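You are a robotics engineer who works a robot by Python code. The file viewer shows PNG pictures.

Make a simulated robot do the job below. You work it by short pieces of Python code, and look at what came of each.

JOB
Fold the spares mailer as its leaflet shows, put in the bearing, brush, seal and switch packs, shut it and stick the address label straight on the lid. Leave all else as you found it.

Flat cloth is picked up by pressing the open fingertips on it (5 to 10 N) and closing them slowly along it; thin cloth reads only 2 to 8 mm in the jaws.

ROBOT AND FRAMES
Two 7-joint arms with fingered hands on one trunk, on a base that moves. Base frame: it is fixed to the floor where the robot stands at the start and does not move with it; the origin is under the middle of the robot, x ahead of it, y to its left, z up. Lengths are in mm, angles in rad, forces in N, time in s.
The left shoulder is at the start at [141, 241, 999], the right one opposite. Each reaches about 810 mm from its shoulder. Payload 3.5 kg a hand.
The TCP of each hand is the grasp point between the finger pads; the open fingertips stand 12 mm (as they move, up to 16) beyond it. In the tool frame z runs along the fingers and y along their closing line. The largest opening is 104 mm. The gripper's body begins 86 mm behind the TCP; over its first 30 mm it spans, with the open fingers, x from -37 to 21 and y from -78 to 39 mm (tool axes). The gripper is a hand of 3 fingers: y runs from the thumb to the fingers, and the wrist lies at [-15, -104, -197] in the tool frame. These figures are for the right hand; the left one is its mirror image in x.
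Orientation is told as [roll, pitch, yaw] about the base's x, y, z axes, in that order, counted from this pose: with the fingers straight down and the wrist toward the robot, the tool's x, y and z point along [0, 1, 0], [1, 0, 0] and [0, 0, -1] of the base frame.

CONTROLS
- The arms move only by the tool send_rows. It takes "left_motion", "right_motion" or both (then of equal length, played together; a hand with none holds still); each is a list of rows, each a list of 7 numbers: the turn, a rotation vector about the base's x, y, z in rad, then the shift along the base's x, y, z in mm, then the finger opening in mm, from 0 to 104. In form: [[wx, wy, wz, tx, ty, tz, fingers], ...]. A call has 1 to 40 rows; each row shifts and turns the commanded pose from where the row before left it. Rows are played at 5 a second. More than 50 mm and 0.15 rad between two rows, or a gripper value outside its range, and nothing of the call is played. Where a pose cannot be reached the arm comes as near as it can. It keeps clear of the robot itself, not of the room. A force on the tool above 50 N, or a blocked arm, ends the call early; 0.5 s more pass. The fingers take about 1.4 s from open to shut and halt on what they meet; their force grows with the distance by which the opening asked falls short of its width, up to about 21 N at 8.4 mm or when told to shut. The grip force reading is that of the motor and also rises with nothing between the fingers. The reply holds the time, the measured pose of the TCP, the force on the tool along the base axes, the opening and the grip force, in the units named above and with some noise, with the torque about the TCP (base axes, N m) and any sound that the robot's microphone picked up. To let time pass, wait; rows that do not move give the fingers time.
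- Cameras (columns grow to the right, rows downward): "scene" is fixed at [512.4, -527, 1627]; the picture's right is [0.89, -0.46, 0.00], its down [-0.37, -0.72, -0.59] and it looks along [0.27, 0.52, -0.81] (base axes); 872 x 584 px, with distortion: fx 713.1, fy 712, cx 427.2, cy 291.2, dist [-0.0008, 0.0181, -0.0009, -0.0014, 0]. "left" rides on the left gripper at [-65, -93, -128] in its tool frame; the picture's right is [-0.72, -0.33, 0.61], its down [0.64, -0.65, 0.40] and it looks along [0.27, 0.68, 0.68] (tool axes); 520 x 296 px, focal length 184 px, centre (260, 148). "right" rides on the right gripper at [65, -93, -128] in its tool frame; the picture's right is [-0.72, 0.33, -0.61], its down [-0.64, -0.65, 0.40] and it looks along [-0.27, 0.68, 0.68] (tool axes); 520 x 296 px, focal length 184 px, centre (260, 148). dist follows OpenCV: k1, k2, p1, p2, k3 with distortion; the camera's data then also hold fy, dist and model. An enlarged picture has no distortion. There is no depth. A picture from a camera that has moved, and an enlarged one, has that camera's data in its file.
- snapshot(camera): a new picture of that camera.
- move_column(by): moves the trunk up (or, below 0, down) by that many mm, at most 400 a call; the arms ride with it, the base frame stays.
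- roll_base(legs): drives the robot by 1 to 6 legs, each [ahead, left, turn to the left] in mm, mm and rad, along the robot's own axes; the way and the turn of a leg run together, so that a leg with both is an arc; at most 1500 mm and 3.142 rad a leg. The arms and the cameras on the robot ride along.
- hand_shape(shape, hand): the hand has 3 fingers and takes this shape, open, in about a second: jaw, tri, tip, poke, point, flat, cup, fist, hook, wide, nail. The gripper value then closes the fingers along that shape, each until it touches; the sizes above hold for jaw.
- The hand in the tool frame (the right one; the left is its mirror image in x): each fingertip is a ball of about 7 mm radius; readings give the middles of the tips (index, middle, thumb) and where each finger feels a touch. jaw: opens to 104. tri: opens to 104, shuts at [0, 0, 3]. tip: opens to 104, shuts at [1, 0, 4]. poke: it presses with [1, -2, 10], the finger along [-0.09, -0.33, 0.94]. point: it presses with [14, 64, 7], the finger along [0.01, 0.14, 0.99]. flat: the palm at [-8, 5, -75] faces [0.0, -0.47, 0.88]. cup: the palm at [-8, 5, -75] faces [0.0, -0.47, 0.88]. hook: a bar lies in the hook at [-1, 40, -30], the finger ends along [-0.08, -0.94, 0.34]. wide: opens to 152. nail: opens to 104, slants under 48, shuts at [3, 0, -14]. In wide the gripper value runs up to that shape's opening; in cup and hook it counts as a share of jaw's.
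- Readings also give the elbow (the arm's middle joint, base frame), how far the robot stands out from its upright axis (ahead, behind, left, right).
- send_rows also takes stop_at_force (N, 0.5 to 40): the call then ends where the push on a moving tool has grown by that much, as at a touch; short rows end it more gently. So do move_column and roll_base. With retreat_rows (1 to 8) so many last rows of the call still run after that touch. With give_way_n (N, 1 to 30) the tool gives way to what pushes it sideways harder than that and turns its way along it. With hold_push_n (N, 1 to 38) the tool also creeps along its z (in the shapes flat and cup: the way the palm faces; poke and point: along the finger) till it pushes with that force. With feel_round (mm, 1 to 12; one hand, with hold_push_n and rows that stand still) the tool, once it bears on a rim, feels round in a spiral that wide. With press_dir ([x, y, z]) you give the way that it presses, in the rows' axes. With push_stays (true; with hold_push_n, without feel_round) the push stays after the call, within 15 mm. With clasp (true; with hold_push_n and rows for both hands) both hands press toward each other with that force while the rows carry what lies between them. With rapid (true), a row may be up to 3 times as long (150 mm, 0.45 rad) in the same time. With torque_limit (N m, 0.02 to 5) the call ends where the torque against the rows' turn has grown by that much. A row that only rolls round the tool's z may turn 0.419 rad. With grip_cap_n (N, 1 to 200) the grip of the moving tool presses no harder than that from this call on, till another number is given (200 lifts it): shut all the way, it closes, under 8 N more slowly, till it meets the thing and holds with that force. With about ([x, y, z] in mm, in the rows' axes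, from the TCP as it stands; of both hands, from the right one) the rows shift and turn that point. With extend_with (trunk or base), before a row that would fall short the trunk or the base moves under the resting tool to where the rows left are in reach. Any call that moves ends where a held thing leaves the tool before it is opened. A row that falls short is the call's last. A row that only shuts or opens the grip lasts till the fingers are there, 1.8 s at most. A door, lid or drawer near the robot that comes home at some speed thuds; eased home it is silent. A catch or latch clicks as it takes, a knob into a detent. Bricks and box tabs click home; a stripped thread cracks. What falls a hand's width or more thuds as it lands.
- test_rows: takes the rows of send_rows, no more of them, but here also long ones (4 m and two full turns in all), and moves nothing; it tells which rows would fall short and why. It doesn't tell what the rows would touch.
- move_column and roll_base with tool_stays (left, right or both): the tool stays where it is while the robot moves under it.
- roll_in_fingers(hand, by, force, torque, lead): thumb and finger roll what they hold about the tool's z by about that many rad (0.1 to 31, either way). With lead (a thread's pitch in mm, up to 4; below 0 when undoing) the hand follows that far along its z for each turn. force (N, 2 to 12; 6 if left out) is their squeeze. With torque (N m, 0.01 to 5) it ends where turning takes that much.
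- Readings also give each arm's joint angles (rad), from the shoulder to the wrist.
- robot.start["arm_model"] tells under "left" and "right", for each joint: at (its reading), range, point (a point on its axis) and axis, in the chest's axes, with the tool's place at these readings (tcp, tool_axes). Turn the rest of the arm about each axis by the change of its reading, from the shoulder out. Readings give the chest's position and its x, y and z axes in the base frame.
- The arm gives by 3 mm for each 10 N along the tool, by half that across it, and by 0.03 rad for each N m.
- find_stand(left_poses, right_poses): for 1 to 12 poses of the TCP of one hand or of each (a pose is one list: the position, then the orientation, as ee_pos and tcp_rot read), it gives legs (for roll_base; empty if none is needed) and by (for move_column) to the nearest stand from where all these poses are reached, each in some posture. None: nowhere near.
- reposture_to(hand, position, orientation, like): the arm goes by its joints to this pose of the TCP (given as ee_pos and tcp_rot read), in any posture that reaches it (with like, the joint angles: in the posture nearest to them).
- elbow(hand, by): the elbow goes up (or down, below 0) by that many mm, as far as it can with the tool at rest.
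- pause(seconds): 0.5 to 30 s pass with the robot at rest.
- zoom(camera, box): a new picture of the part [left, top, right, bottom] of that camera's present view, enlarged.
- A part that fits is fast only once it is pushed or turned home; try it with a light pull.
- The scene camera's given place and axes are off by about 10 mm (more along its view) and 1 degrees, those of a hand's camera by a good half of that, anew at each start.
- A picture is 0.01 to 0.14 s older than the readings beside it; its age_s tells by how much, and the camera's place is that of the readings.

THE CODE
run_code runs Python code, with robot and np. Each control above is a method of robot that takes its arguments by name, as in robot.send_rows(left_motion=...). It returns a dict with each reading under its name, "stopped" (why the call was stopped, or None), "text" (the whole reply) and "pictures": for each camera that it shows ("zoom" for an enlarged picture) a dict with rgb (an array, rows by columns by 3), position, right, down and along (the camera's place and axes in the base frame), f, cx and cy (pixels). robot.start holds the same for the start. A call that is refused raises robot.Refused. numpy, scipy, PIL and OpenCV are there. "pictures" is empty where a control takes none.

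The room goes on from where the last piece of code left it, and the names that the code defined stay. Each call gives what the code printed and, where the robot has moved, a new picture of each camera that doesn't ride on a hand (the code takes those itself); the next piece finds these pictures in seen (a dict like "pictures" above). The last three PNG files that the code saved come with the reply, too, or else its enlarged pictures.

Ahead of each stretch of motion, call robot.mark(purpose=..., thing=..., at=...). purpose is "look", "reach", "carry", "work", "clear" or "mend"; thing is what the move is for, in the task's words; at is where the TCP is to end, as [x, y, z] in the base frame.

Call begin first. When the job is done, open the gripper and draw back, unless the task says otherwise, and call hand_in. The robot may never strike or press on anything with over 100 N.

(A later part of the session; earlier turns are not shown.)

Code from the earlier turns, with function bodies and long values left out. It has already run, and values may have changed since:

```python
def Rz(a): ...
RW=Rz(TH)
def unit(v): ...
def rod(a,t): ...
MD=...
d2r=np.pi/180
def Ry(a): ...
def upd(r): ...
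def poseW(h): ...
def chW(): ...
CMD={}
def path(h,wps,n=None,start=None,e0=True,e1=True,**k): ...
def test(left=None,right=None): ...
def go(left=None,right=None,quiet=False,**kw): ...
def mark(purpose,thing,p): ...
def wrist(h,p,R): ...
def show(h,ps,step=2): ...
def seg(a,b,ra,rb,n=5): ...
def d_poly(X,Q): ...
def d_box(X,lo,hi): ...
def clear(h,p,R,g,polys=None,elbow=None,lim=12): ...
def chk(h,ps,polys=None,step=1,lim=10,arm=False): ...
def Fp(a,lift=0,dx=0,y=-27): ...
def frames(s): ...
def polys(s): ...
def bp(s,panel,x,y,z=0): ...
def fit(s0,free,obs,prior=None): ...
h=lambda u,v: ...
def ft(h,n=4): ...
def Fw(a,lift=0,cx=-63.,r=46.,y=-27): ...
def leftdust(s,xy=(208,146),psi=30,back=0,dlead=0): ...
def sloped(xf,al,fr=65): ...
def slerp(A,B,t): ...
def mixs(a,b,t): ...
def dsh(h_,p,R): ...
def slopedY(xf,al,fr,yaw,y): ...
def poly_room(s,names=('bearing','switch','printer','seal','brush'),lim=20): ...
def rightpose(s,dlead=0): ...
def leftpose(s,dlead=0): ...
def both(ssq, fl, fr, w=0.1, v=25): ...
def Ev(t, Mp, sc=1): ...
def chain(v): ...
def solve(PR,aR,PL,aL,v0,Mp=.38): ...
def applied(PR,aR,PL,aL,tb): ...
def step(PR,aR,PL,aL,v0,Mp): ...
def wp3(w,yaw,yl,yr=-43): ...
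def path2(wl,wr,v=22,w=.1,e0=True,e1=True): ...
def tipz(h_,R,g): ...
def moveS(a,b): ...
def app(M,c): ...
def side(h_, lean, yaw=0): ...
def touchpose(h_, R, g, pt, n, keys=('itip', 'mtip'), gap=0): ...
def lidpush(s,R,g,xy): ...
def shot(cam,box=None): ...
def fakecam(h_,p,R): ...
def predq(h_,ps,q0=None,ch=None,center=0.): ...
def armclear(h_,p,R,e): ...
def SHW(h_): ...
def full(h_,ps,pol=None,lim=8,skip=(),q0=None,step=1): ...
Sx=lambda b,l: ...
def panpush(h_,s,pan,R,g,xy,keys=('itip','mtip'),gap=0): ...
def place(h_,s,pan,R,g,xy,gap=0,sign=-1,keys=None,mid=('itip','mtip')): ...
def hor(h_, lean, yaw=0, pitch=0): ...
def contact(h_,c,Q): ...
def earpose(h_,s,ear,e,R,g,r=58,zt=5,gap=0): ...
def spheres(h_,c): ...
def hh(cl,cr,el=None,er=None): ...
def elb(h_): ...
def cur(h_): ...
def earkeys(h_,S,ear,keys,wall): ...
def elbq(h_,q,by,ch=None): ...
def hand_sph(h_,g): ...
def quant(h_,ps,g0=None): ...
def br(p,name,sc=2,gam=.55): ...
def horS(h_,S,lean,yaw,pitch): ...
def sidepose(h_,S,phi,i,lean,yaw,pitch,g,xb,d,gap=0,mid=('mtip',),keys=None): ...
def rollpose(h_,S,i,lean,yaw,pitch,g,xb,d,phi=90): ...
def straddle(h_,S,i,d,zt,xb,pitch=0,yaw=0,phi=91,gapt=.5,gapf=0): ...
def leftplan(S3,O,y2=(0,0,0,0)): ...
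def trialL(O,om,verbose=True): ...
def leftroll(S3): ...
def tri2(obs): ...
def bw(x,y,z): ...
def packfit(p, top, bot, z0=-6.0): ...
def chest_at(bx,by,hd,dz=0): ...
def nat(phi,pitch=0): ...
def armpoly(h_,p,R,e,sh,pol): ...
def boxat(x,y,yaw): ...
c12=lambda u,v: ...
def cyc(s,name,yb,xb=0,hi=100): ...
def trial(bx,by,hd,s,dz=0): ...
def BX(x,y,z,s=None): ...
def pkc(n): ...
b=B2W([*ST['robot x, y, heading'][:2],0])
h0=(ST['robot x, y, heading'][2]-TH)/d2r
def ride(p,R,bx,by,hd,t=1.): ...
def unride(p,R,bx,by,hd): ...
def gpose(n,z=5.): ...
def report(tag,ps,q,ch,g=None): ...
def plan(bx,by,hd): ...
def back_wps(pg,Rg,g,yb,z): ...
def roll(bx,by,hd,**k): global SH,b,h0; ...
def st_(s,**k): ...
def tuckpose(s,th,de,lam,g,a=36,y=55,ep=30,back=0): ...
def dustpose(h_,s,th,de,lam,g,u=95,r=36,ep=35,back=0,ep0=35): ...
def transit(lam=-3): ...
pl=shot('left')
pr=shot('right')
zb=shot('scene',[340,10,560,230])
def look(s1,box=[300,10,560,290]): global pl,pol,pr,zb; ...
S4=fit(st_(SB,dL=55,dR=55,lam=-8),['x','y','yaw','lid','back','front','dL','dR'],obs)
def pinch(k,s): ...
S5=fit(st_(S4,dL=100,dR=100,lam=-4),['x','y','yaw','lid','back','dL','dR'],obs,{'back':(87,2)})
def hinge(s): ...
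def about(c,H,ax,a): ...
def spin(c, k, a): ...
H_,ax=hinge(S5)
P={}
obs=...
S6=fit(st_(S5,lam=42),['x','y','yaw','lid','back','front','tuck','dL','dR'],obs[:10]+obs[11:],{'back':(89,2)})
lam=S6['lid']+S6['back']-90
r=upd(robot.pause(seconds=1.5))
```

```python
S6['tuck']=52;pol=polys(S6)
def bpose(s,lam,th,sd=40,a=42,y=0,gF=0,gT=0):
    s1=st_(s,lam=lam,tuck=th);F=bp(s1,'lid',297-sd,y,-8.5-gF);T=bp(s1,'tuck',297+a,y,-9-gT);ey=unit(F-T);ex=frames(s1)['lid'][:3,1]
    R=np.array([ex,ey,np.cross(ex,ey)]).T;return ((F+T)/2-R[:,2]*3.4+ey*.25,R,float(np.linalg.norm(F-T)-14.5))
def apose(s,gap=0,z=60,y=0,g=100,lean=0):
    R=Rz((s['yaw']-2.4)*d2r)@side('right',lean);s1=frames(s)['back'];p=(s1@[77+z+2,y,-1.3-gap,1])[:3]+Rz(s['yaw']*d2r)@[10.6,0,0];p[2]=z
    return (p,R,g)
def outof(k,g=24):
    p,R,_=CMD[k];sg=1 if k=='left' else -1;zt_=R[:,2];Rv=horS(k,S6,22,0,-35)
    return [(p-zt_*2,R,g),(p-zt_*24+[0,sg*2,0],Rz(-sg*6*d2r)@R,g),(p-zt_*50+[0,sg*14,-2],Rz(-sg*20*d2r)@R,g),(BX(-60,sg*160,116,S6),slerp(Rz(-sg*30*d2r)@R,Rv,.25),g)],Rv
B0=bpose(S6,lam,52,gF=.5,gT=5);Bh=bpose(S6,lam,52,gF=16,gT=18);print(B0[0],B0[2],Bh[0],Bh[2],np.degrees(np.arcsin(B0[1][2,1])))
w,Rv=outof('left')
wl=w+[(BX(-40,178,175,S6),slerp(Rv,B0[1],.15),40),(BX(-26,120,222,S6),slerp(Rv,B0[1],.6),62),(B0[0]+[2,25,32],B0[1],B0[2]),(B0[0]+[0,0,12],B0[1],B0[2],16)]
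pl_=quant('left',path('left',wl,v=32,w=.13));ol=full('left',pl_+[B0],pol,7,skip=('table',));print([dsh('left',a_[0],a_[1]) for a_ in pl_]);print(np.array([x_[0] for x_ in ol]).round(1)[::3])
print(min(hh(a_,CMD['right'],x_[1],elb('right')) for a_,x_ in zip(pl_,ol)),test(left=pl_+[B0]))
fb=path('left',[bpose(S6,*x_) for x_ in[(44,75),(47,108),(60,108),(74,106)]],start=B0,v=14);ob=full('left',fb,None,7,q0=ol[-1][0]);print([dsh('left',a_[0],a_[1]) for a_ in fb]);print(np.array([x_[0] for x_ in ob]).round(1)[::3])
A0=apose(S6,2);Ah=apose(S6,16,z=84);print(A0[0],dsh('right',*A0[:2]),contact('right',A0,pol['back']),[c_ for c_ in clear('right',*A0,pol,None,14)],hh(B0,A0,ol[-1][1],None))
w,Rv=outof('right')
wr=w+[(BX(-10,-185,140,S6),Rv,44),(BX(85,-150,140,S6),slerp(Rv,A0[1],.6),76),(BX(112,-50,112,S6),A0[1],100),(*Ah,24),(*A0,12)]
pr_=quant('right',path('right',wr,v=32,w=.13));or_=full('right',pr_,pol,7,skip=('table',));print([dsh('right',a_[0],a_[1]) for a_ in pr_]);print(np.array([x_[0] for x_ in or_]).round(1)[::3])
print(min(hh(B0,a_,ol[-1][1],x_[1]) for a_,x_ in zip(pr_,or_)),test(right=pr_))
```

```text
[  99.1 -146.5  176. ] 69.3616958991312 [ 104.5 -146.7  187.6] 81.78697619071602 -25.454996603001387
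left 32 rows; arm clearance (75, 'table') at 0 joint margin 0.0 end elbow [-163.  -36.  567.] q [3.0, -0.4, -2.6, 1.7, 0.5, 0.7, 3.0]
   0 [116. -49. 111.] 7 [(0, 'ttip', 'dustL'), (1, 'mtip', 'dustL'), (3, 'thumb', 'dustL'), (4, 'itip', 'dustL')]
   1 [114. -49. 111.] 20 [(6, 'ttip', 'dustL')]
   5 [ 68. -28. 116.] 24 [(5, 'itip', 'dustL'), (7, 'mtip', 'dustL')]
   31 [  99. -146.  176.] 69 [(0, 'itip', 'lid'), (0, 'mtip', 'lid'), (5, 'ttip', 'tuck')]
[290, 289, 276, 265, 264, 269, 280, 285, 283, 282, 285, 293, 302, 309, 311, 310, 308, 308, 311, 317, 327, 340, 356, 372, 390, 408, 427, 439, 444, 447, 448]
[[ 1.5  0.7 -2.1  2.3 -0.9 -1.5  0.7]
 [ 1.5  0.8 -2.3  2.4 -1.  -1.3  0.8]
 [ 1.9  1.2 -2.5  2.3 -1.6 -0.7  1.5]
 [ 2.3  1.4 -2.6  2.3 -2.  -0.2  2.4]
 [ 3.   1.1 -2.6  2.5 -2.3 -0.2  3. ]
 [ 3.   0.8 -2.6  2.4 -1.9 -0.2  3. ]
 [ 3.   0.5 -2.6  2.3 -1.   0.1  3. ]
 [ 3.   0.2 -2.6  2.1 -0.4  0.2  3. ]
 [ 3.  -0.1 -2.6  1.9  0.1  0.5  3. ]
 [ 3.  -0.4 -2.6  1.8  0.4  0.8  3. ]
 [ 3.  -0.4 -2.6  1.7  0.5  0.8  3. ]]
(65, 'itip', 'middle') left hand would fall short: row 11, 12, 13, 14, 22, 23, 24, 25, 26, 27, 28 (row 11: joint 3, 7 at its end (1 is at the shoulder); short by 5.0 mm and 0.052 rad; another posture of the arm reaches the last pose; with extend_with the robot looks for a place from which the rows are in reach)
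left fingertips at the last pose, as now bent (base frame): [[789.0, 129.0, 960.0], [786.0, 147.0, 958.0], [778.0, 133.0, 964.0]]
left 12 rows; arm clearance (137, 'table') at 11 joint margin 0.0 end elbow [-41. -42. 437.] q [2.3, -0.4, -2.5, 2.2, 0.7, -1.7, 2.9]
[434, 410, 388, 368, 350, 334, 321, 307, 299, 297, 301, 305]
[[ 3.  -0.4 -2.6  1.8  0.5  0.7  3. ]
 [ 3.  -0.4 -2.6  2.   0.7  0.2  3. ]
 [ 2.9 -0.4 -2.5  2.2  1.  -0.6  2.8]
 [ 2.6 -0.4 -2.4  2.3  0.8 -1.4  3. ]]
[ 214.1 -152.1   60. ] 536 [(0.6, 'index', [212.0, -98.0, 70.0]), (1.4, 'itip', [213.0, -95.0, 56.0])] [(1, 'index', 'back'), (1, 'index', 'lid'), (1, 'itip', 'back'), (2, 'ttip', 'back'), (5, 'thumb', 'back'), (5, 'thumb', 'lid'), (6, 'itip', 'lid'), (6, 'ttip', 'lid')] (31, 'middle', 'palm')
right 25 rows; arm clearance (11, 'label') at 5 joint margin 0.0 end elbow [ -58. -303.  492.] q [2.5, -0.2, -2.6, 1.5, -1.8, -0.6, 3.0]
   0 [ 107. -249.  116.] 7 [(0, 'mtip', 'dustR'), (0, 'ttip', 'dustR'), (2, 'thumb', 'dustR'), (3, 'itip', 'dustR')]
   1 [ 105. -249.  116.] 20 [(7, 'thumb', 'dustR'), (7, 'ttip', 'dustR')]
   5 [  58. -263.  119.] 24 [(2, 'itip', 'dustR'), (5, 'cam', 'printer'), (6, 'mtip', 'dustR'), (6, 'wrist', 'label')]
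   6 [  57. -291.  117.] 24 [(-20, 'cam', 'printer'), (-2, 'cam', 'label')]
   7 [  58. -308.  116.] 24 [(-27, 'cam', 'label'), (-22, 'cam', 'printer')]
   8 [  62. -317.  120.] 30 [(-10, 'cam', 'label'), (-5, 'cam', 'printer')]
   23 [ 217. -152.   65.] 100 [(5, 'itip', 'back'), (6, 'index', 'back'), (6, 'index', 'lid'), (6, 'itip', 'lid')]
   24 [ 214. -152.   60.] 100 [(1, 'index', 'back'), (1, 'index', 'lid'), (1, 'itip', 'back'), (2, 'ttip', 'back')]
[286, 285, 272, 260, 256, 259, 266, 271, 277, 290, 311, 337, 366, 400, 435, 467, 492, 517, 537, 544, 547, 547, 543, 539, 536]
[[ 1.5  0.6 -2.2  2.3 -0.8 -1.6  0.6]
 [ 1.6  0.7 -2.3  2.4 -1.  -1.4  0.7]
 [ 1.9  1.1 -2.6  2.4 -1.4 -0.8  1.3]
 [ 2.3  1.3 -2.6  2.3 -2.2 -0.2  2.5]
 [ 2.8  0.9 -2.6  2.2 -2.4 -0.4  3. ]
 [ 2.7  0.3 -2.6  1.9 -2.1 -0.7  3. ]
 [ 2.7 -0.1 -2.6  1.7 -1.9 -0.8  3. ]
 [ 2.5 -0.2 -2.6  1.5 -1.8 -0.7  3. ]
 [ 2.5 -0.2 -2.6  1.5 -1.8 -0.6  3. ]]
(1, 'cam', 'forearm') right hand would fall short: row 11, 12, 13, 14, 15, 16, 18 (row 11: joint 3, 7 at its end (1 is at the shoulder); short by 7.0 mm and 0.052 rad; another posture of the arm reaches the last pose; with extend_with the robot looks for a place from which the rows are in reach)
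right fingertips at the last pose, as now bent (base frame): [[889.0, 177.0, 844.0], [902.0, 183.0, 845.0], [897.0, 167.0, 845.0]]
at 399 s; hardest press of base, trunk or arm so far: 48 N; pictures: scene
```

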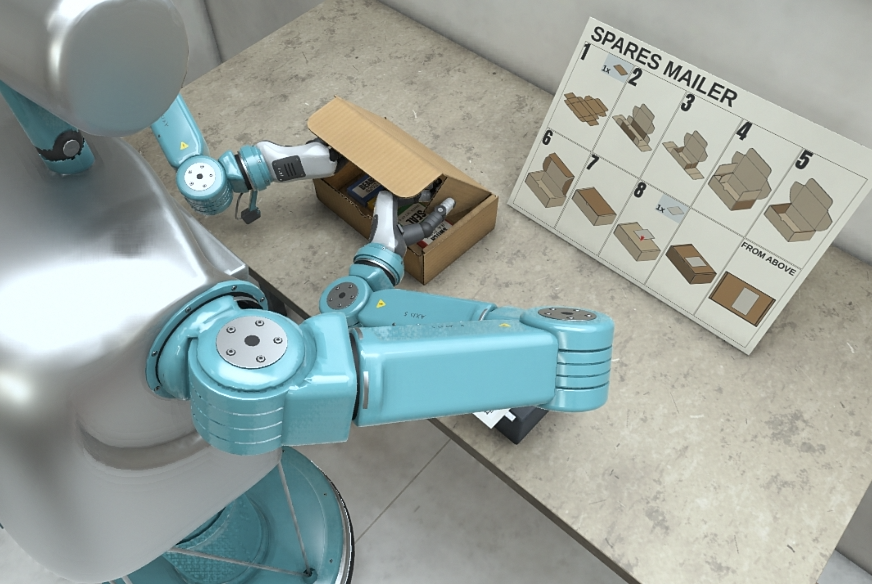

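```python
def outof(k,s,g=24):
    p,R,_=CMD[k];sg=1 if k=='left' else -1;zt_=R[:,2];ay=Rz(s['yaw']*d2r)@[0,1,0];U=lambda a,y:Rz(-sg*y*d2r)@rod(ay,a*d2r)@R
    return [(p-zt_*2,R,g),(p-zt_*26+[0,sg*2,0],U(5,3),g),(p-zt_*54+[0,sg*6,-3],U(24,6),g),(BX(-72,sg*132,116,s),U(42,8),g)],U(66,10)
def simroll(k,st):
    q=None
    for t_ in np.linspace(.1,1,10): o=predq(k,[CMD[k]],q,chest_at(*(np.array([b[0],b[1],h0])*(1-t_)+np.array(st)*t_)));q=o[-1][0]
    return q,o[-1][1]
def sim(k,ps,q,ch,pol,lim=8,skip=('table',)):
    o=predq(k,ps,q,ch);sh=ch[0]+ch[1]@MD[k]['S'];rg=MD[k]['rg'];ds=[round(np.linalg.norm(wrist(k,a[0],a[1])-sh)) for a in ps]
    print(k,len(ps),'dsh',min(ds),max(ds),'margin',round(float(min(np.minimum(q_-rg[:,0],rg[:,1]-q_).min() for q_,e in o)),2),'q6max',round(float(max(q_[5] for q_,e in o)),2),'end',o[-1][0].round(1).tolist(),o[-1][1].round().tolist())
    for i,(a,(q_,e)) in enumerate(zip(ps,o)):
        c=[x for x in clear(k,*a,pol,e,lim) if x[2] not in skip]
        if c: print('    ',i,a[0].round(),round(a[2]),c[:3])
    return o
def apose(s,gap=0,z=60,y=0,g=100,pitch=0):
    R=Rz((s['yaw']-2.4)*d2r)@hor('right',0,0,pitch);s1=frames(s)['back'];p=(s1@[77+z+2,y,-1.3-gap,1])[:3]+Rz(s['yaw']*d2r)@[10.6,0,0];p[2]=z
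    return (p,R,g)
st=(-478,-130,-2.5);ch=chest_at(*st);YB=-20
qL,eL=simroll('left',st);qR,eR=simroll('right',st);print(qL.round(1),eL,qR.round(1),eR)
B0=bpose(S6,lam,52,y=YB,gF=.5,gT=5);w,Rv=outof('left',S6)
wl=w+[(BX(-66,160,170,S6),Rv,36),(BX(-44,112,218,S6),slerp(Rv,B0[1],.45),56),(B0[0]+[0,30,34],B0[1],B0[2]),(B0[0]+[0,0,12],B0[1],B0[2],16)]
pl_=quant('left',path('left',wl,v=32,w=.13));ol=sim('left',pl_+[B0],qL,ch,pol)
fb=path('left',[bpose(S6,*x_,y=YB) for x_ in[(44,75),(47,108),(60,108),(74,106)]],start=B0,v=14);ob=sim('left',fb,ol[-1][0],ch,None)
for pitch,y_ in((0,-45),(-10,-45)):
    A0=apose(S6,2,y=y_,pitch=pitch);Ah=apose(S6,16,z=84,y=y_,pitch=pitch);w,Rv=outof('right',S6)
    wr=w+[(BX(-45,-175,150,S6),Rv,40),(BX(60,-175,140,S6),slerp(Rv,A0[1],.6),72),(BX(110,-95,116,S6),A0[1],100),(*Ah,24),(*A0,12)]
    pr_=quant('right',path('right',wr,v=32,w=.13));or_=sim('right',pr_,qR,ch,pol,12)
    print(min(hh(B0,a_,ol[-1][1],x_[1]) for a_,x_ in zip(pr_,or_)),min(hh(a_,A0,x_[1],or_[-1][1]) for a_,x_ in zip(fb,ob)))
```

```text
[ 1.6  0.7 -2.1  2.  -0.8 -1.3  0.8] [-119.7  257.6  255.3] [ 1.6  0.6 -2.1  2.  -0.7 -1.3  0.8] [-142.3 -535.3  261.3]
left 29 dsh 284 533 margin 0.01 q6max -0.33 end [2.4, -0.2, -2.5, 1.0, 2.6, -1.1, 0.7] [-120.0, 19.0, 473.0]
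     0 [116. -49. 111.] 7 [(0, 'ttip', 'dustL'), (1, 'mtip', 'dustL'), (3, 'thumb', 'dustL')]
     1 [114. -49. 111.] 20 [(6, 'ttip', 'dustL'), (8, 'mtip', 'dustL')]
     5 [ 63. -53. 115.] 24 [(6, 'middle', 'tuck')]
     6 [ 61. -39. 115.] 24 [(0, 'mtip', 'dustL'), (2, 'middle', 'tuck')]
     7 [ 60. -18. 116.] 24 [(-2, 'middle', 'tuck'), (4, 'middle', 'dustL')]
     8 [ 60.  -6. 120.] 24 [(-1, 'middle', 'tuck')]
     9 [ 62.   5. 135.] 29 [(-6, 'middle', 'tuck')]
     10 [ 64.  13. 156.] 33 [(3, 'middle', 'tuck')]
     27 [  98. -166.  188.] 69 [(7, 'mtip', 'lid'), (8, 'itip', 'lid')]
     28 [  98. -166.  176.] 69 [(0, 'itip', 'lid'), (0, 'mtip', 'lid'), (5, 'ttip', 'tuck')]
left 12 dsh 368 518 margin 0.0 q6max -0.2 end [2.3, -0.4, -2.6, 2.0, 0.7, -1.4, 2.8] [-131.0, -40.0, 441.0]
right 24 dsh 288 630 margin 0.0 q6max -0.35 end [1.6, -0.3, -1.9, 0.0, 2.5, -1.4, -1.5] [-110.0, -282.0, 276.0]
     0 [ 107. -249.  116.] 7 [(0, 'mtip', 'dustR'), (0, 'ttip', 'dustR'), (2, 'thumb', 'dustR')]
     1 [ 105. -249.  116.] 20 [(7, 'mtip', 'dustR'), (7, 'thumb', 'dustR'), (7, 'ttip', 'dustR')]
     2 [  86. -244.  118.] 24 [(7, 'ttip', 'dustR'), (8, 'thumb', 'dustR'), (11, 'mtip', 'dustR')]
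     3 [  71. -242.  119.] 24 [(7, 'ttip', 'dustR'), (10, 'middle', 'tuck'), (11, 'mtip', 'dustR')]
     4 [  61. -240.  119.] 24 [(7, 'middle', 'tuck'), (9, 'ttip', 'dustR')]
     5 [  55. -240.  119.] 24 [(4, 'middle', 'tuck')]
     6 [  50. -251.  118.] 24 [(2, 'middle', 'tuck'), (4, 'mtip', 'dustR'), (11, 'itip', 'dustR')]
     7 [  47. -269.  116.] 24 [(-1, 'middle', 'tuck'), (4, 'mtip', 'dustR'), (5, 'middle', 'dustR')]
     8 [  48. -285.  119.] 24 [(0, 'middle', 'tuck'), (8, 'middle', 'dustR')]
     9 [  53. -300.  130.] 31 [(0, 'middle', 'tuck')]
     10 [  62. -314.  144.] 36 [(9, 'middle', 'tuck')]
     11 [  73. -321.  150.] 41 [(12, 'middle', 'lid')]
     12 [  98. -323.  149.] 50 [(11, 'middle', 'dustR'), (11, 'middle', 'lid')]
     21 [ 222. -197.   75.] 100 [(12, 'itip', 'back'), (12, 'itip', 'lid')]
     22 [ 215. -197.   65.] 100 [(5, 'itip', 'back'), (6, 'index', 'back'), (6, 'index', 'lid')]
     23 [ 212. -197.   60.] 100 [(1, 'index', 'back'), (1, 'index', 'lid'), (1, 'itip', 'back')]
(1, 'cam', 'forearm') (-18, 'cam', 'forearm')
right 24 dsh 288 597 margin 0.0 q6max -0.35 end [1.7, -0.1, -1.9, 0.2, 2.5, -1.1, -1.5] [-95.0, -337.0, 290.0]
     0 [ 107. -249.  116.] 7 [(0, 'mtip', 'dustR'), (0, 'ttip', 'dustR'), (2, 'thumb', 'dustR')]
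     1 [ 105. -249.  116.] 20 [(7, 'mtip', 'dustR'), (7, 'thumb', 'dustR'), (7, 'ttip', 'dustR')]
     2 [  86. -244.  118.] 24 [(7, 'ttip', 'dustR'), (8, 'thumb', 'dustR'), (11, 'mtip', 'dustR')]
     3 [  71. -242.  119.] 24 [(7, 'ttip', 'dustR'), (10, 'middle', 'tuck'), (11, 'mtip', 'dustR')]
     4 [  61. -240.  119.] 24 [(7, 'middle', 'tuck'), (10, 'ttip', 'dustR')]
     5 [  55. -240.  119.] 24 [(4, 'middle', 'tuck')]
     6 [  50. -251.  118.] 24 [(2, 'middle', 'tuck'), (3, 'mtip', 'dustR'), (11, 'itip', 'dustR')]
     7 [  47. -270.  116.] 24 [(-1, 'middle', 'tuck'), (4, 'middle', 'dustR'), (5, 'mtip', 'dustR')]
     8 [  48. -285.  119.] 24 [(0, 'middle', 'tuck'), (8, 'middle', 'dustR')]
     9 [  52. -299.  130.] 31 [(-1, 'middle', 'tuck')]
     10 [  61. -313.  143.] 35 [(8, 'middle', 'tuck')]
     12 [  96. -323.  149.] 50 [(10, 'middle', 'dustR'), (10, 'middle', 'lid')]
     22 [ 215. -197.   65.] 100 [(4, 'index', 'back'), (4, 'index', 'lid'), (6, 'itip', 'back')]
     23 [ 212. -197.   60.] 100 [(-1, 'index', 'back'), (-1, 'index', 'lid'), (2, 'itip', 'back')]
(15, 'cam', 'forearm') (19, 'cam', 'forearm')
at 399 s; hardest press of base, trunk or arm so far: 48 N; pictures: none, as the robot has not moved
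```

```python
def bpose(s,lam,th,sd=36,a=42,y=0,gF=0,gT=0,ln=25):
    s1=st_(s,lam=lam,tuck=th);F=bp(s1,'lid',297-sd,y,-8.5-gF);T=bp(s1,'tuck',297+a,y,-9-gT);ex0=frames(s1)['lid'][:3,1]
    # middle fingertip at F (in side view), thumb tip at T, wrist leaning to the left
    v=F-T;ey=unit(v);g=np.linalg.norm(v)-14.5
    for i in range(6):
        R=np.array([ex0,ey,np.cross(ex0,ey)]).T@Ry(ln*d2r)
        if wrist('left',np.zeros(3),R)@ex0<0: R=np.array([ex0,ey,np.cross(ex0,ey)]).T@Ry(-ln*d2r)
        d=R@np.array([11,0,1.]);d-=ex0*(d@ex0);ey=unit(v-d);g=np.linalg.norm(v-d)-14.5
    return (T-R@np.array([0,-7.5-g/2,3]),R,float(g))
def outof(k,s,g=24):
    p,R,_=CMD[k];sg=1 if k=='left' else -1;zt_=R[:,2];ay=Rz(s['yaw']*d2r)@[0,1,0];U=lambda a,y:Rz(-sg*y*d2r)@rod(ay,a*d2r)@R
    return [(p-zt_*2,R,g),(p-zt_*28+[0,sg*2,-4],U(4,3),g),(BX(-74,sg*100,101,s),U(18,7),g),(BX(-80,sg*150,104,s),U(38,9),g)],U(64,10)
for bx in(-440,-455):
  st=(bx,-131,-2.5);ch=chest_at(*st);YB=0;print(st)
  qL,eL=simroll('left',st);qR,eR=simroll('right',st)
  B0=bpose(S6,lam,52,y=YB,gF=.5,gT=4);w,Rv=outof('left',S6)
  wl=w+[(BX(-66,176,160,S6),Rv,36),(BX(-44,128,216,S6),slerp(Rv,B0[1],.5),56),(B0[0]+[0,34,32],B0[1],B0[2]),(B0[0]+[0,0,12],B0[1],B0[2],16)]
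  pl_=quant('left',path('left',wl,v=32,w=.13));ol=sim('left',pl_+[B0],qL,ch,pol)
  fb=path('left',[bpose(S6,*x_,y=YB) for x_ in[(44,75),(47,108),(60,108),(74,106)]],start=B0,v=14);ob=sim('left',fb,ol[-1][0],ch,None)
  A0=apose(S6,3,y=-42,pitch=-10);Ah=apose(S6,16,z=82,y=-46,pitch=-10);w,Rv=outof('right',S6)
  wr=w+[(BX(-45,-190,142,S6),Rv,40),(BX(60,-182,136,S6),slerp(Rv,A0[1],.6),72),(BX(104,-100,112,S6),A0[1],100),(*Ah,24),(*A0,12)]
  pr_=quant('right',path('right',wr,v=32,w=.13));or_=sim('right',pr_,qR,ch,pol,8)
  print(min(hh(B0,a_,ol[-1][1],x_[1]) for a_,x_ in zip(pr_,or_)),min(hh(a_,A0,x_[1],or_[-1][1]) for a_,x_ in zip(fb,ob)),min(armclear('right',a_[0],a_[1],x_[1]) for a_,x_ in zip(pr_,or_)))
```

```text
(-440, -131, -2.5)
left 30 dsh 243 427 margin 0.0 q6max -0.4 end [2.6, 0.1, -2.6, 1.7, 2.6, -0.4, 1.0] [-108.0, 116.0, 527.0]
     0 [116. -49. 111.] 7 [(0, 'ttip', 'dustL'), (1, 'mtip', 'dustL'), (3, 'thumb', 'dustL')]
     1 [114. -49. 112.] 21 [(7, 'ttip', 'dustL'), (8, 'mtip', 'dustL')]
     3 [ 68. -50. 106.] 24 [(5, 'mtip', 'dustL')]
     4 [ 56. -45. 101.] 24 [(6, 'mtip', 'dustL')]
     5 [ 54. -30. 101.] 24 [(7, 'mtip', 'dustL')]
     28 [  98. -145.  191.] 64 [(8, 'mtip', 'lid')]
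     29 [  98. -145.  179.] 65 [(0, 'mtip', 'lid'), (4, 'ttip', 'tuck'), (7, 'itip', 'lid')]
left 12 dsh 296 413 margin 0.0 q6max 1.73 end [1.9, 0.1, -2.5, 2.2, 2.9, 1.7, -0.4] [-31.0, 112.0, 351.0]
right 24 dsh 244 558 margin 0.01 q6max -0.36 end [1.8, 0.2, -2.0, 0.9, 2.4, -0.8, -1.2] [-55.0, -423.0, 326.0]
     0 [ 107. -249.  116.] 7 [(0, 'mtip', 'dustR'), (0, 'ttip', 'dustR'), (2, 'thumb', 'dustR')]
     1 [ 105. -249.  116.] 20 [(6, 'thumb', 'dustR'), (6, 'ttip', 'dustR'), (7, 'mtip', 'dustR')]
     2 [  84. -243.  115.] 24 [(7, 'ttip', 'dustR')]
     3 [  62. -243.  109.] 24 [(7, 'mtip', 'dustR')]
     5 [  43. -252.  101.] 24 [(8, 'mtip', 'dustR')]
     22 [ 217. -194.   65.] 100 [(5, 'index', 'back'), (5, 'index', 'lid'), (7, 'itip', 'back')]
     23 [ 213. -194.   60.] 100 [(0, 'index', 'back'), (0, 'index', 'lid'), (3, 'itip', 'back')]
(41, 'itip', 'palm') (43, 'itip', 'palm') (41, 'printer')
(-455, -131, -2.5)
left 30 dsh 256 441 margin 0.0 q6max -0.36 end [2.6, 0.1, -2.6, 1.6, 2.6, -0.5, 0.9] [-117.0, 112.0, 521.0]
     0 [116. -49. 111.] 7 [(0, 'ttip', 'dustL'), (1, 'mtip', 'dustL'), (3, 'thumb', 'dustL')]
     1 [114. -49. 112.] 21 [(7, 'ttip', 'dustL'), (8, 'mtip', 'dustL')]
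     3 [ 68. -50. 106.] 24 [(5, 'mtip', 'dustL')]
     4 [ 56. -45. 101.] 24 [(6, 'mtip', 'dustL')]
     5 [ 54. -30. 101.] 24 [(7, 'mtip', 'dustL')]
     28 [  98. -145.  191.] 64 [(8, 'mtip', 'lid')]
     29 [  98. -145.  179.] 65 [(0, 'mtip', 'lid'), (4, 'ttip', 'tuck'), (7, 'itip', 'lid')]
left 12 dsh 308 427 margin 0.0 q6max 1.67 end [2.0, 0.1, -2.5, 2.2, 2.9, 1.7, -0.4] [-47.0, 117.0, 353.0]
right 24 dsh 258 573 margin 0.0 q6max -0.28 end [1.8, 0.1, -2.0, 0.7, 2.5, -0.9, -1.3] [-68.0, -402.0, 316.0]
     0 [ 107. -249.  116.] 7 [(0, 'mtip', 'dustR'), (0, 'ttip', 'dustR'), (2, 'thumb', 'dustR')]
     1 [ 105. -249.  116.] 20 [(6, 'thumb', 'dustR'), (6, 'ttip', 'dustR'), (7, 'mtip', 'dustR')]
     2 [  84. -243.  115.] 24 [(7, 'ttip', 'dustR')]
     3 [  62. -243.  109.] 24 [(7, 'mtip', 'dustR')]
     5 [  43. -252.  101.] 24 [(8, 'mtip', 'dustR')]
     22 [ 217. -194.   65.] 100 [(5, 'index', 'back'), (5, 'index', 'lid'), (7, 'itip', 'back')]
     23 [ 213. -194.   60.] 100 [(0, 'index', 'back'), (0, 'index', 'lid'), (3, 'itip', 'back')]
(41, 'itip', 'palm') (43, 'itip', 'palm') (44, 'printer')
at 399 s; hardest press of base, trunk or arm so far: 48 N; pictures: none, as the robot has not moved
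```

```python
def tpose(s,lam,th,R,g,a=42,y=0,gT=0):
    T=bp(st_(s,lam=lam,tuck=th),'tuck',297+a,y,-9-gT);return (T-R@np.array([0,-7.5-g/2,3]),R,g)
for bx,ln in((-448,10),(-448,20)):
  st=(bx,-131,-2.5);ch=chest_at(*st);YB=0;print(st,ln)
  qL,eL=simroll('left',st);qR,eR=simroll('right',st)
  B1=bpose(S6,47,108,y=YB,ln=ln);B0=tpose(S6,lam,52,B1[1],B1[2],y=YB);w,Rv=outof('left',S6);Rv=slerp(Rv,B0[1],.25)
  wl=w+[(BX(-72,174,158,S6),Rv,36),(BX(-58,120,208,S6),slerp(Rv,B0[1],.6),B0[2]),(B0[0]+[0,30,24],B0[1],B0[2]),(B0[0]+[0,0,9],B0[1],B0[2],16)]
  pl_=quant('left',path('left',wl,v=32,w=.13));ol=sim('left',pl_+[B0],qL,ch,pol)
  fb=path('left',[tpose(S6,*x_,B1[1],B1[2]) for x_ in[(43,70),(45,90)]]+[bpose(S6,*x_,y=YB,ln=ln) for x_ in[(47,108),(60,108),(74,106)]],start=B0,v=14);ob=sim('left',fb,ol[-1][0],ch,None)
  A0=apose(S6,3,y=-42,pitch=-10);Ah=apose(S6,16,z=82,y=-46,pitch=-10);w,Rv=outof('right',S6)
  wr=w+[(BX(-45,-190,142,S6),Rv,40),(BX(60,-182,136,S6),slerp(Rv,A0[1],.6),72),(BX(104,-100,112,S6),A0[1],100),(*Ah,24),(*A0,12)]
  pr_=quant('right',path('right',wr,v=32,w=.13));or_=sim('right',pr_,qR,ch,pol,5)
  print(min(hh(B0,a_,ol[-1][1],x_[1]) for a_,x_ in zip(pr_,or_)),min(hh(a_,A0,x_[1],or_[-1][1]) for a_,x_ in zip(fb,ob)),min(hh(a_,CMD['right'],x_[1],eR) for a_,x_ in zip(pl_,ol)))
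```

```text
(-448, -131, -2.5) 10
left 25 dsh 250 334 margin 0.06 q6max -0.47 end [2.3, 0.4, -2.0, 2.1, 0.8, -1.2, 2.0] [-74.0, 172.0, 450.0]
     0 [116. -49. 111.] 7 [(0, 'ttip', 'dustL'), (1, 'mtip', 'dustL'), (3, 'thumb', 'dustL')]
     1 [114. -49. 112.] 21 [(7, 'ttip', 'dustL'), (8, 'mtip', 'dustL')]
     3 [ 69. -50. 106.] 24 [(5, 'mtip', 'dustL')]
     4 [ 56. -45. 101.] 24 [(6, 'mtip', 'dustL')]
     5 [ 54. -30. 101.] 24 [(6, 'mtip', 'dustL')]
     24 [  88. -145.  198.] 46 [(0, 'ttip', 'tuck')]
left 10 dsh 314 337 margin 0.21 q6max -1.25 end [1.9, 0.1, -2.3, 2.2, 0.0, -1.8, 2.4] [-38.0, 103.0, 337.0]
right 24 dsh 252 566 margin 0.0 q6max -0.31 end [1.8, 0.2, -2.0, 0.8, 2.4, -0.9, -1.3] [-62.0, -413.0, 321.0]
     0 [ 107. -249.  116.] 7 [(0, 'mtip', 'dustR'), (0, 'ttip', 'dustR'), (2, 'thumb', 'dustR')]
     22 [ 217. -194.   65.] 100 [(5, 'index', 'back'), (5, 'index', 'lid')]
     23 [ 213. -194.   60.] 100 [(0, 'index', 'back'), (0, 'index', 'lid'), (3, 'itip', 'back')]
(55, 'ttip', 'middle') (51, 'itip', 'palm') (64, 'ttip', 'middle')
(-448, -131, -2.5) 20
left 26 dsh 249 330 margin 0.04 q6max -0.4 end [2.2, 0.5, -1.9, 2.2, 0.6, -1.2, 2.1] [-74.0, 210.0, 420.0]
     0 [116. -49. 111.] 7 [(0, 'ttip', 'dustL'), (1, 'mtip', 'dustL'), (3, 'thumb', 'dustL')]
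     1 [114. -49. 112.] 20 [(6, 'ttip', 'dustL'), (8, 'mtip', 'dustL'), (8, 'thumb', 'dustL')]
     3 [ 70. -51. 107.] 24 [(5, 'mtip', 'dustL')]
     4 [ 57. -45. 101.] 24 [(6, 'mtip', 'dustL')]
     5 [ 54. -33. 101.] 24 [(6, 'mtip', 'dustL')]
     25 [  87. -145.  199.] 45 [(0, 'ttip', 'tuck')]
left 10 dsh 304 322 margin 0.27 q6max -1.17 end [1.7, 0.3, -2.3, 2.2, -0.3, -1.7, 2.4] [-46.0, 165.0, 296.0]
right 24 dsh 252 566 margin 0.0 q6max -0.31 end [1.8, 0.2, -2.0, 0.8, 2.4, -0.9, -1.3] [-62.0, -413.0, 321.0]
     0 [ 107. -249.  116.] 7 [(0, 'mtip', 'dustR'), (0, 'ttip', 'dustR'), (2, 'thumb', 'dustR')]
     22 [ 217. -194.   65.] 100 [(5, 'index', 'back'), (5, 'index', 'lid')]
     23 [ 213. -194.   60.] 100 [(0, 'index', 'back'), (0, 'index', 'lid'), (3, 'itip', 'back')]
(55, 'ttip', 'middle') (52, 'itip', 'palm') (63, 'ttip', 'middle')
at 399 s; hardest press of base, trunk or arm so far: 48 N; pictures: none, as the robot has not moved
```

```python
mark('work','lid of the mailer',poseW('left')[0])
r=roll(-450,-131,-2.5,tool_stays='both')
look(S6,[300,80,520,290])
```

```text
t=401.3 stopped=None
 left: p=[116.1 -47.6 112.5] err=[0. 0. 0.] aerr=0.0 F=[-0.9  0.4  4.6] T=[0.026, -0.043, 0.0] w=4.4 g=21.1 elb=[-96. 264. 250.] q=[1.53, 0.68, -2.09, 2.13, -0.79, -1.33, 0.8]
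 right: p=[ 108.2 -247.7  115.4] err=[0. 0. 0.] aerr=0.0 F=[-0.3  0.1 -1.6] T=[-0.033, -0.03, 0.05] w=3.1 g=21.4 elb=[-118. -538.  257.] q=[1.58, 0.6, -2.11, 2.13, -0.7, -1.38, 0.75]
  left_touch: [[-8.0, -1.7, 3.0], [10.7, 2.2, 2.7], [-1.9, -4.5, 0.4]]
  right_touch: [[4.3, -0.1, 3.4], [-11.6, 1.6, 3.5], [-0.4, -3.0, 2.1]]
  hardest press of base, trunk or arm so far: 48 N
  stops so far: 1
[-445.7 -136.7    0. ] -2.3931023110043967 {'left': array([-342.7,  102.3,  325.9]), 'right': array([-363.7, -378.3,  325.9])}
at 401 s; hardest press of base, trunk or arm so far: 48 N; pictures: scene, l.png, r.png, b.png
```

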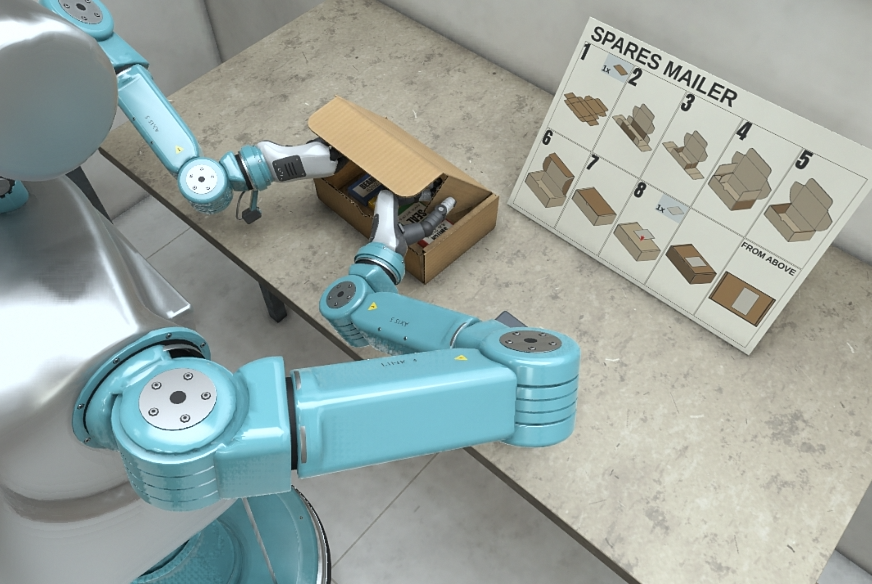

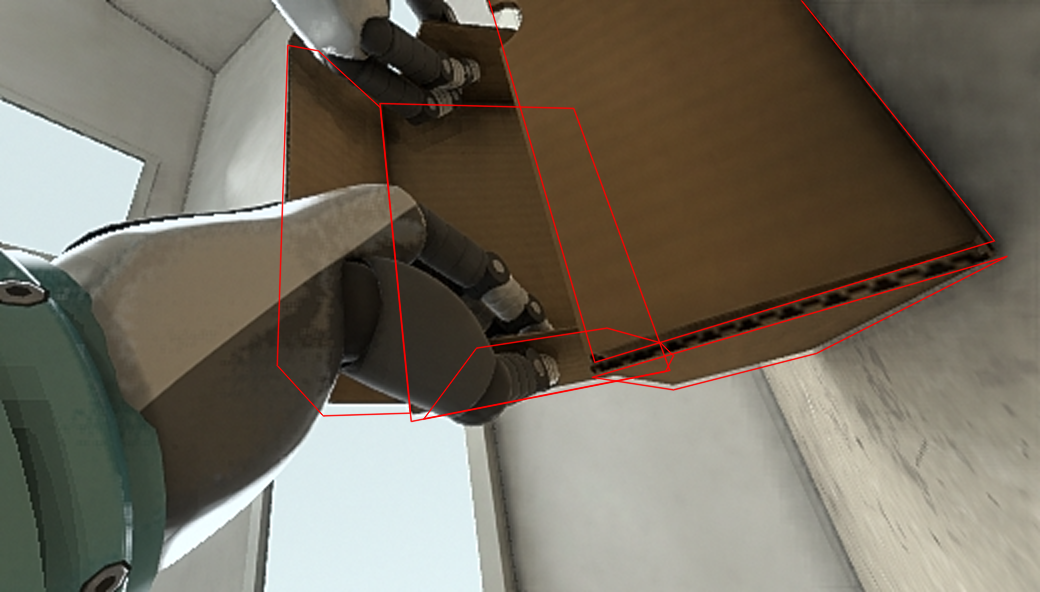

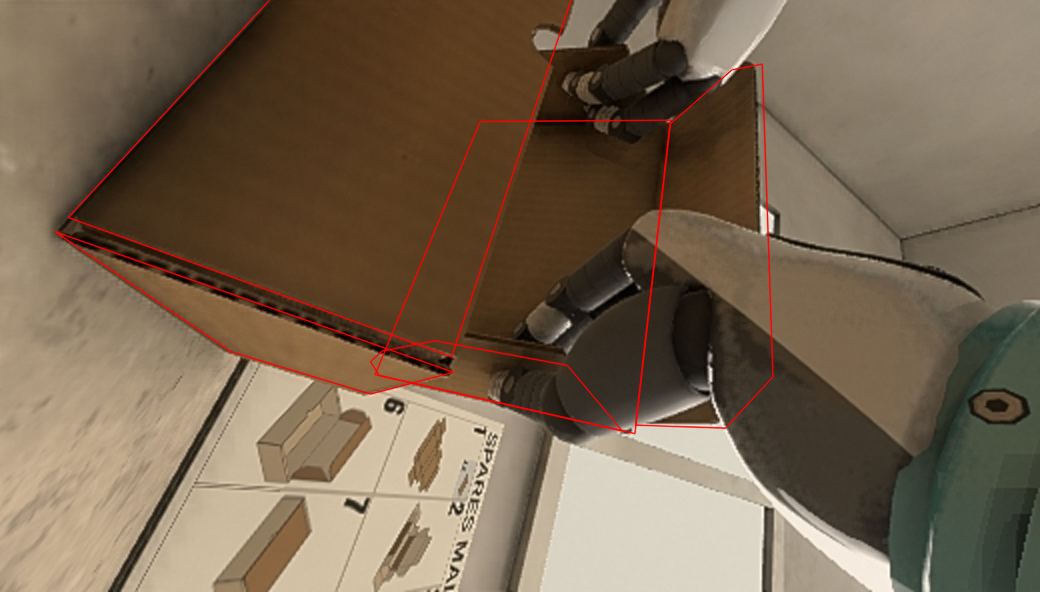

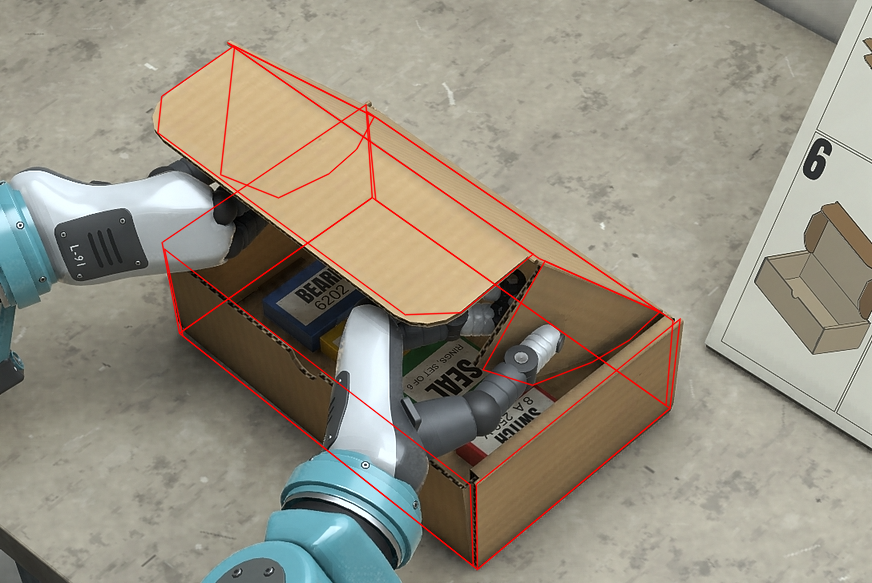

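```python
S6.update(x=S6['x']+1,tuck=54);pol=polys(S6);ln=15;YB=0
B1=bpose(S6,47,108,y=YB,ln=ln);B0=tpose(S6,lam,54,B1[1],B1[2],y=YB);w,Rv=outof('left',S6,26);Rv=slerp(Rv,B0[1],.25)
wl=w+[(BX(-72,174,158,S6),Rv,36),(BX(-58,120,208,S6),slerp(Rv,B0[1],.6),B0[2]),(B0[0]+[0,30,26],B0[1],B0[2]),(B0[0]+[0,0,9],B0[1],B0[2],16)]
pl_=quant('left',path('left',wl,v=32,w=.13));ol=sim('left',pl_,None,chW(),pol,5);t=test(left=pl_);print(t,pl_[-1][2],B0[2])
assert t.startswith('every')
mark('reach','tuck flap of the mailer',B0[0])
r=go(left=pl_)
look(S6,[300,60,520,290])
```

```text
left 25 dsh 252 331 margin 0.05 q6max -0.42 end [2.2, 0.4, -2.0, 2.2, 0.7, -1.2, 2.1] [-77.0, 192.0, 442.0]
     0 [116. -48. 113.] 7 [(0, 'mtip', 'dustL'), (1, 'ttip', 'dustL'), (2, 'itip', 'dustL')]
every row is in reach
left fingertips at the last pose, as now bent (base frame): [[781.0, 125.0, 994.0], [780.0, 144.0, 991.0], [769.0, 129.0, 988.0]] 44.96031045823357 45.557162008961065
t=407.6 stopped=None
 left: p=[  86.3 -145.4  205.2] err=[-2.1 -0.3 -1. ] aerr=0.1 F=[ 1.4  0.8 -1. ] T=[-0.011, -0.028, 0.07] w=43.4 g=0.0 elb=[-68. 201. 403.] q=[2.1, 0.47, -1.8, 2.16, 0.72, -1.3, 1.96]
 right: p=[ 108.3 -247.8  115.6] err=[ 0.1 -0.   0.2] aerr=0.0 F=[-0.2 -1.9  2.4] T=[-0.061, -0.019, 0.03] w=3.1 g=21.1 elb=[-112. -541.  256.] q=[1.58, 0.6, -2.11, 2.14, -0.69, -1.38, 0.74]
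  right_touch: [[2.8, 0.0, 3.4], [-10.7, 2.2, 3.1], [-0.7, -3.6, 1.4]]
  left joints allow a turn about the tool's z of: [6.283, -1.571]
  hardest press of base, trunk or arm so far: 48 N
  stops so far: 1
at 408 s; hardest press of base, trunk or arm so far: 48 N; pictures: scene, l.png, r.png, b.png
```

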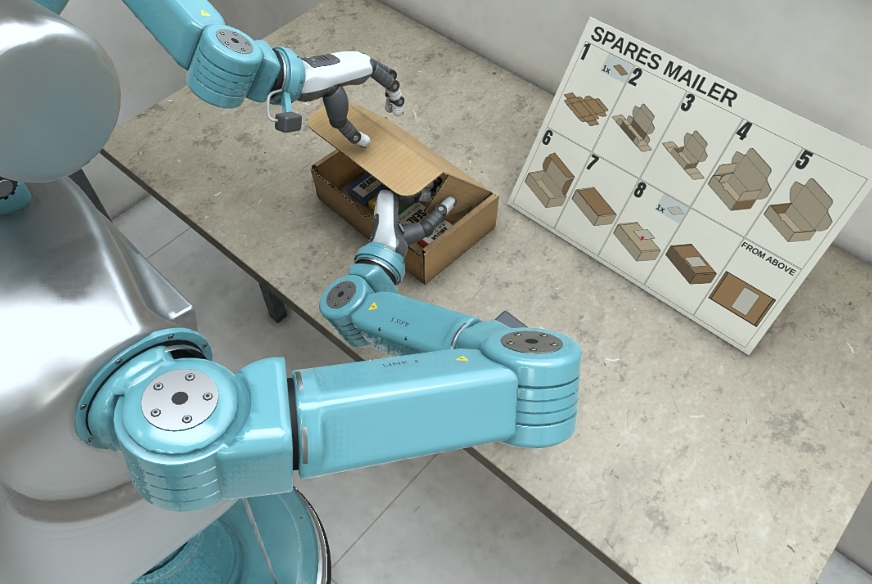

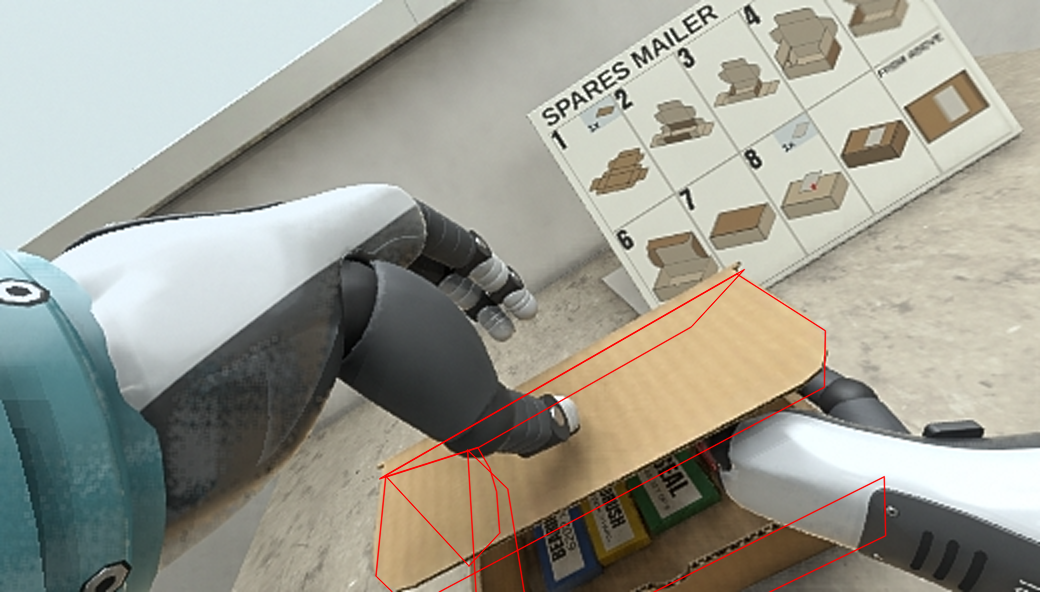

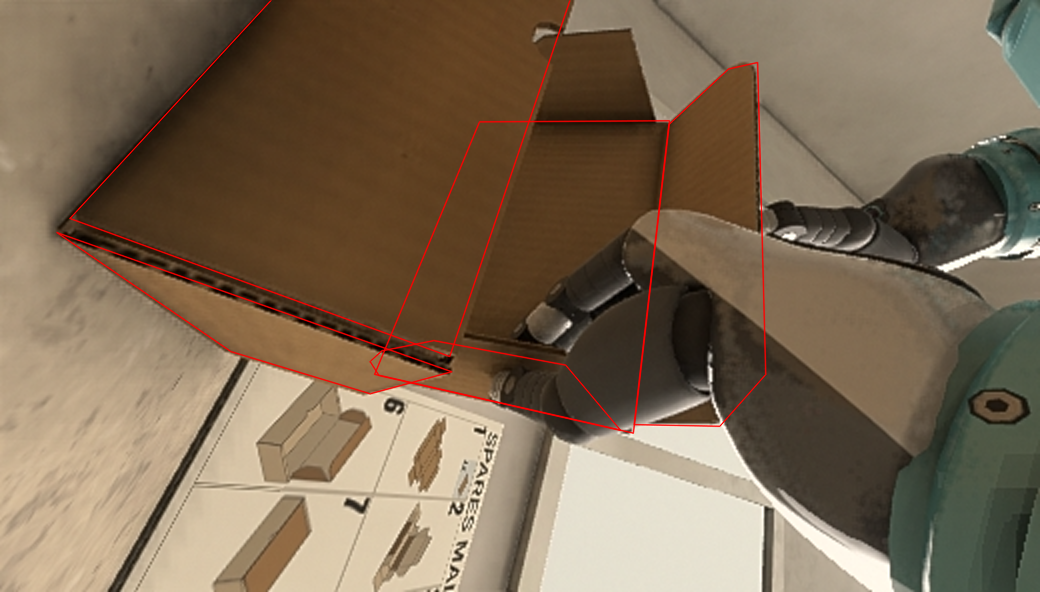

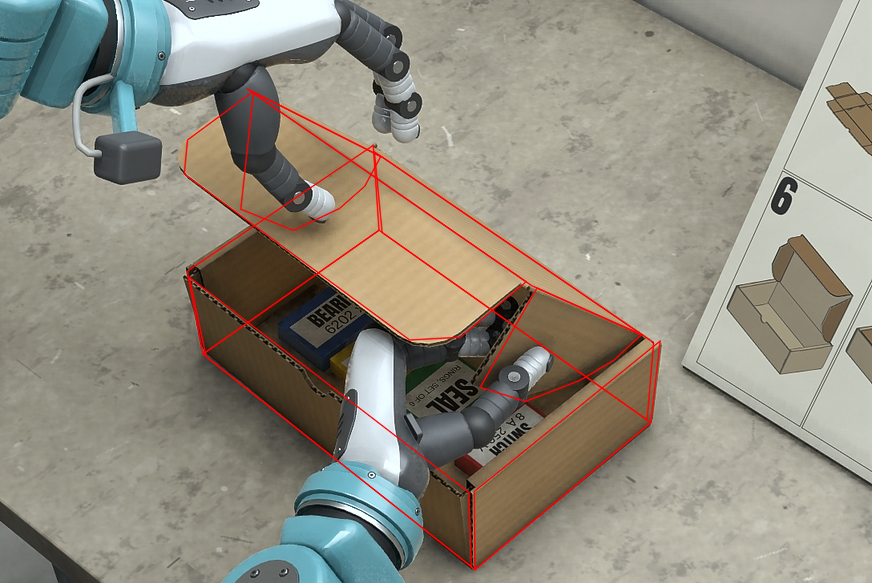

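```python
pl_=path('left',[(B0[0]+[1.5,0,0],B0[1],CMD['left'][2])],n=2)
A0=apose(S6,3,y=-42,pitch=-10);Ah=apose(S6,17,z=82,y=-46,pitch=-10);w,Rv=outof('right',S6,26);Rv=slerp(Rv,A0[1],.3)
wr=w+[(BX(-45,-190,142,S6),Rv,40),(BX(60,-182,136,S6),slerp(Rv,A0[1],.7),72),(BX(104,-100,112,S6),A0[1],100),(*Ah,24),(*A0,12)]
pr_=[CMD['right']]*2+quant('right',path('right',wr,v=32,w=.13));or_=sim('right',pr_,None,chW(),polys(st_(S6,lam=39,tuck=60)),5)
print(min(armclear('right',a_[0],a_[1],x_[1]) for a_,x_ in zip(pr_,or_)),min(hh(pl_[-1],a_,elb('left'),x_[1]) for a_,x_ in zip(pr_,or_)))
t=test(left=pl_,right=pr_);print(t)
if t.startswith('every'):
    mark('reach','spares mailer',A0[0])
    r=go(left=pl_,right=pr_)
    look(S6,[300,60,520,290])
```

```text
right 26 dsh 252 568 margin 0.0 q6max -0.23 end [1.8, 0.1, -2.0, 0.8, 2.5, -0.9, -1.3] [-62.0, -411.0, 322.0]
     0 [ 108. -248.  115.] 0 [(-4, 'ttip', 'dustR'), (-2, 'mtip', 'dustR'), (-1, 'thumb', 'dustR')]
     1 [ 108. -248.  115.] 0 [(-4, 'ttip', 'dustR'), (-2, 'mtip', 'dustR'), (-1, 'thumb', 'dustR')]
     2 [ 108. -248.  116.] 7 [(-1, 'ttip', 'dustR'), (1, 'mtip', 'dustR'), (2, 'thumb', 'dustR')]
     25 [ 214. -194.   60.] 100 [(0, 'index', 'back'), (0, 'index', 'lid'), (3, 'itip', 'back')]
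(42, 'printer') (54, 'ttip', 'middle')
every row is in reach
left fingertips at the last pose, as now bent (base frame): [[806.0, 136.0, 991.0], [802.0, 152.0, 987.0], [751.0, 124.0, 971.0]]
right fingertips at the last pose, as now bent (base frame): [[905.0, 138.0, 844.0], [918.0, 144.0, 848.0], [913.0, 128.0, 846.0]]
t=413.7 stopped=None
 left: p=[  88.5 -146.1  198.3] err=[-1.4 -1.   1.1] aerr=0.1 F=[ 1.5 -0.   1.6] T=[-0.004, -0.009, 0.01] w=43.9 g=0.1 elb=[-64. 202. 399.] q=[2.07, 0.47, -1.82, 2.16, 0.68, -1.29, 1.97]
 right: p=[ 213.1 -193.1   60.1] err=[-1.   1.   0.1] aerr=0.2 F=[0.9 0.6 0.1] T=[0.017, 0.015, 0.0] w=96.0 g=0.0 elb=[ -61. -414.  314.] q=[1.78, 0.17, -1.91, 0.79, 2.36, -0.87, -1.25]
  left_touch: [-, -, [6.0, -32.1, 10.9]]
  right_touch: [[12.8, 53.0, -9.7], -, -]
  left joints allow a turn about the tool's z of: [6.283, -1.571]
  right joints allow a turn about the tool's z of: [0.524, -0.175]
  hardest press of base, trunk or arm so far: 48 N
  stops so far: 1
at 414 s; hardest press of base, trunk or arm so far: 48 N; pictures: scene, l.png, r.png, b.png
```

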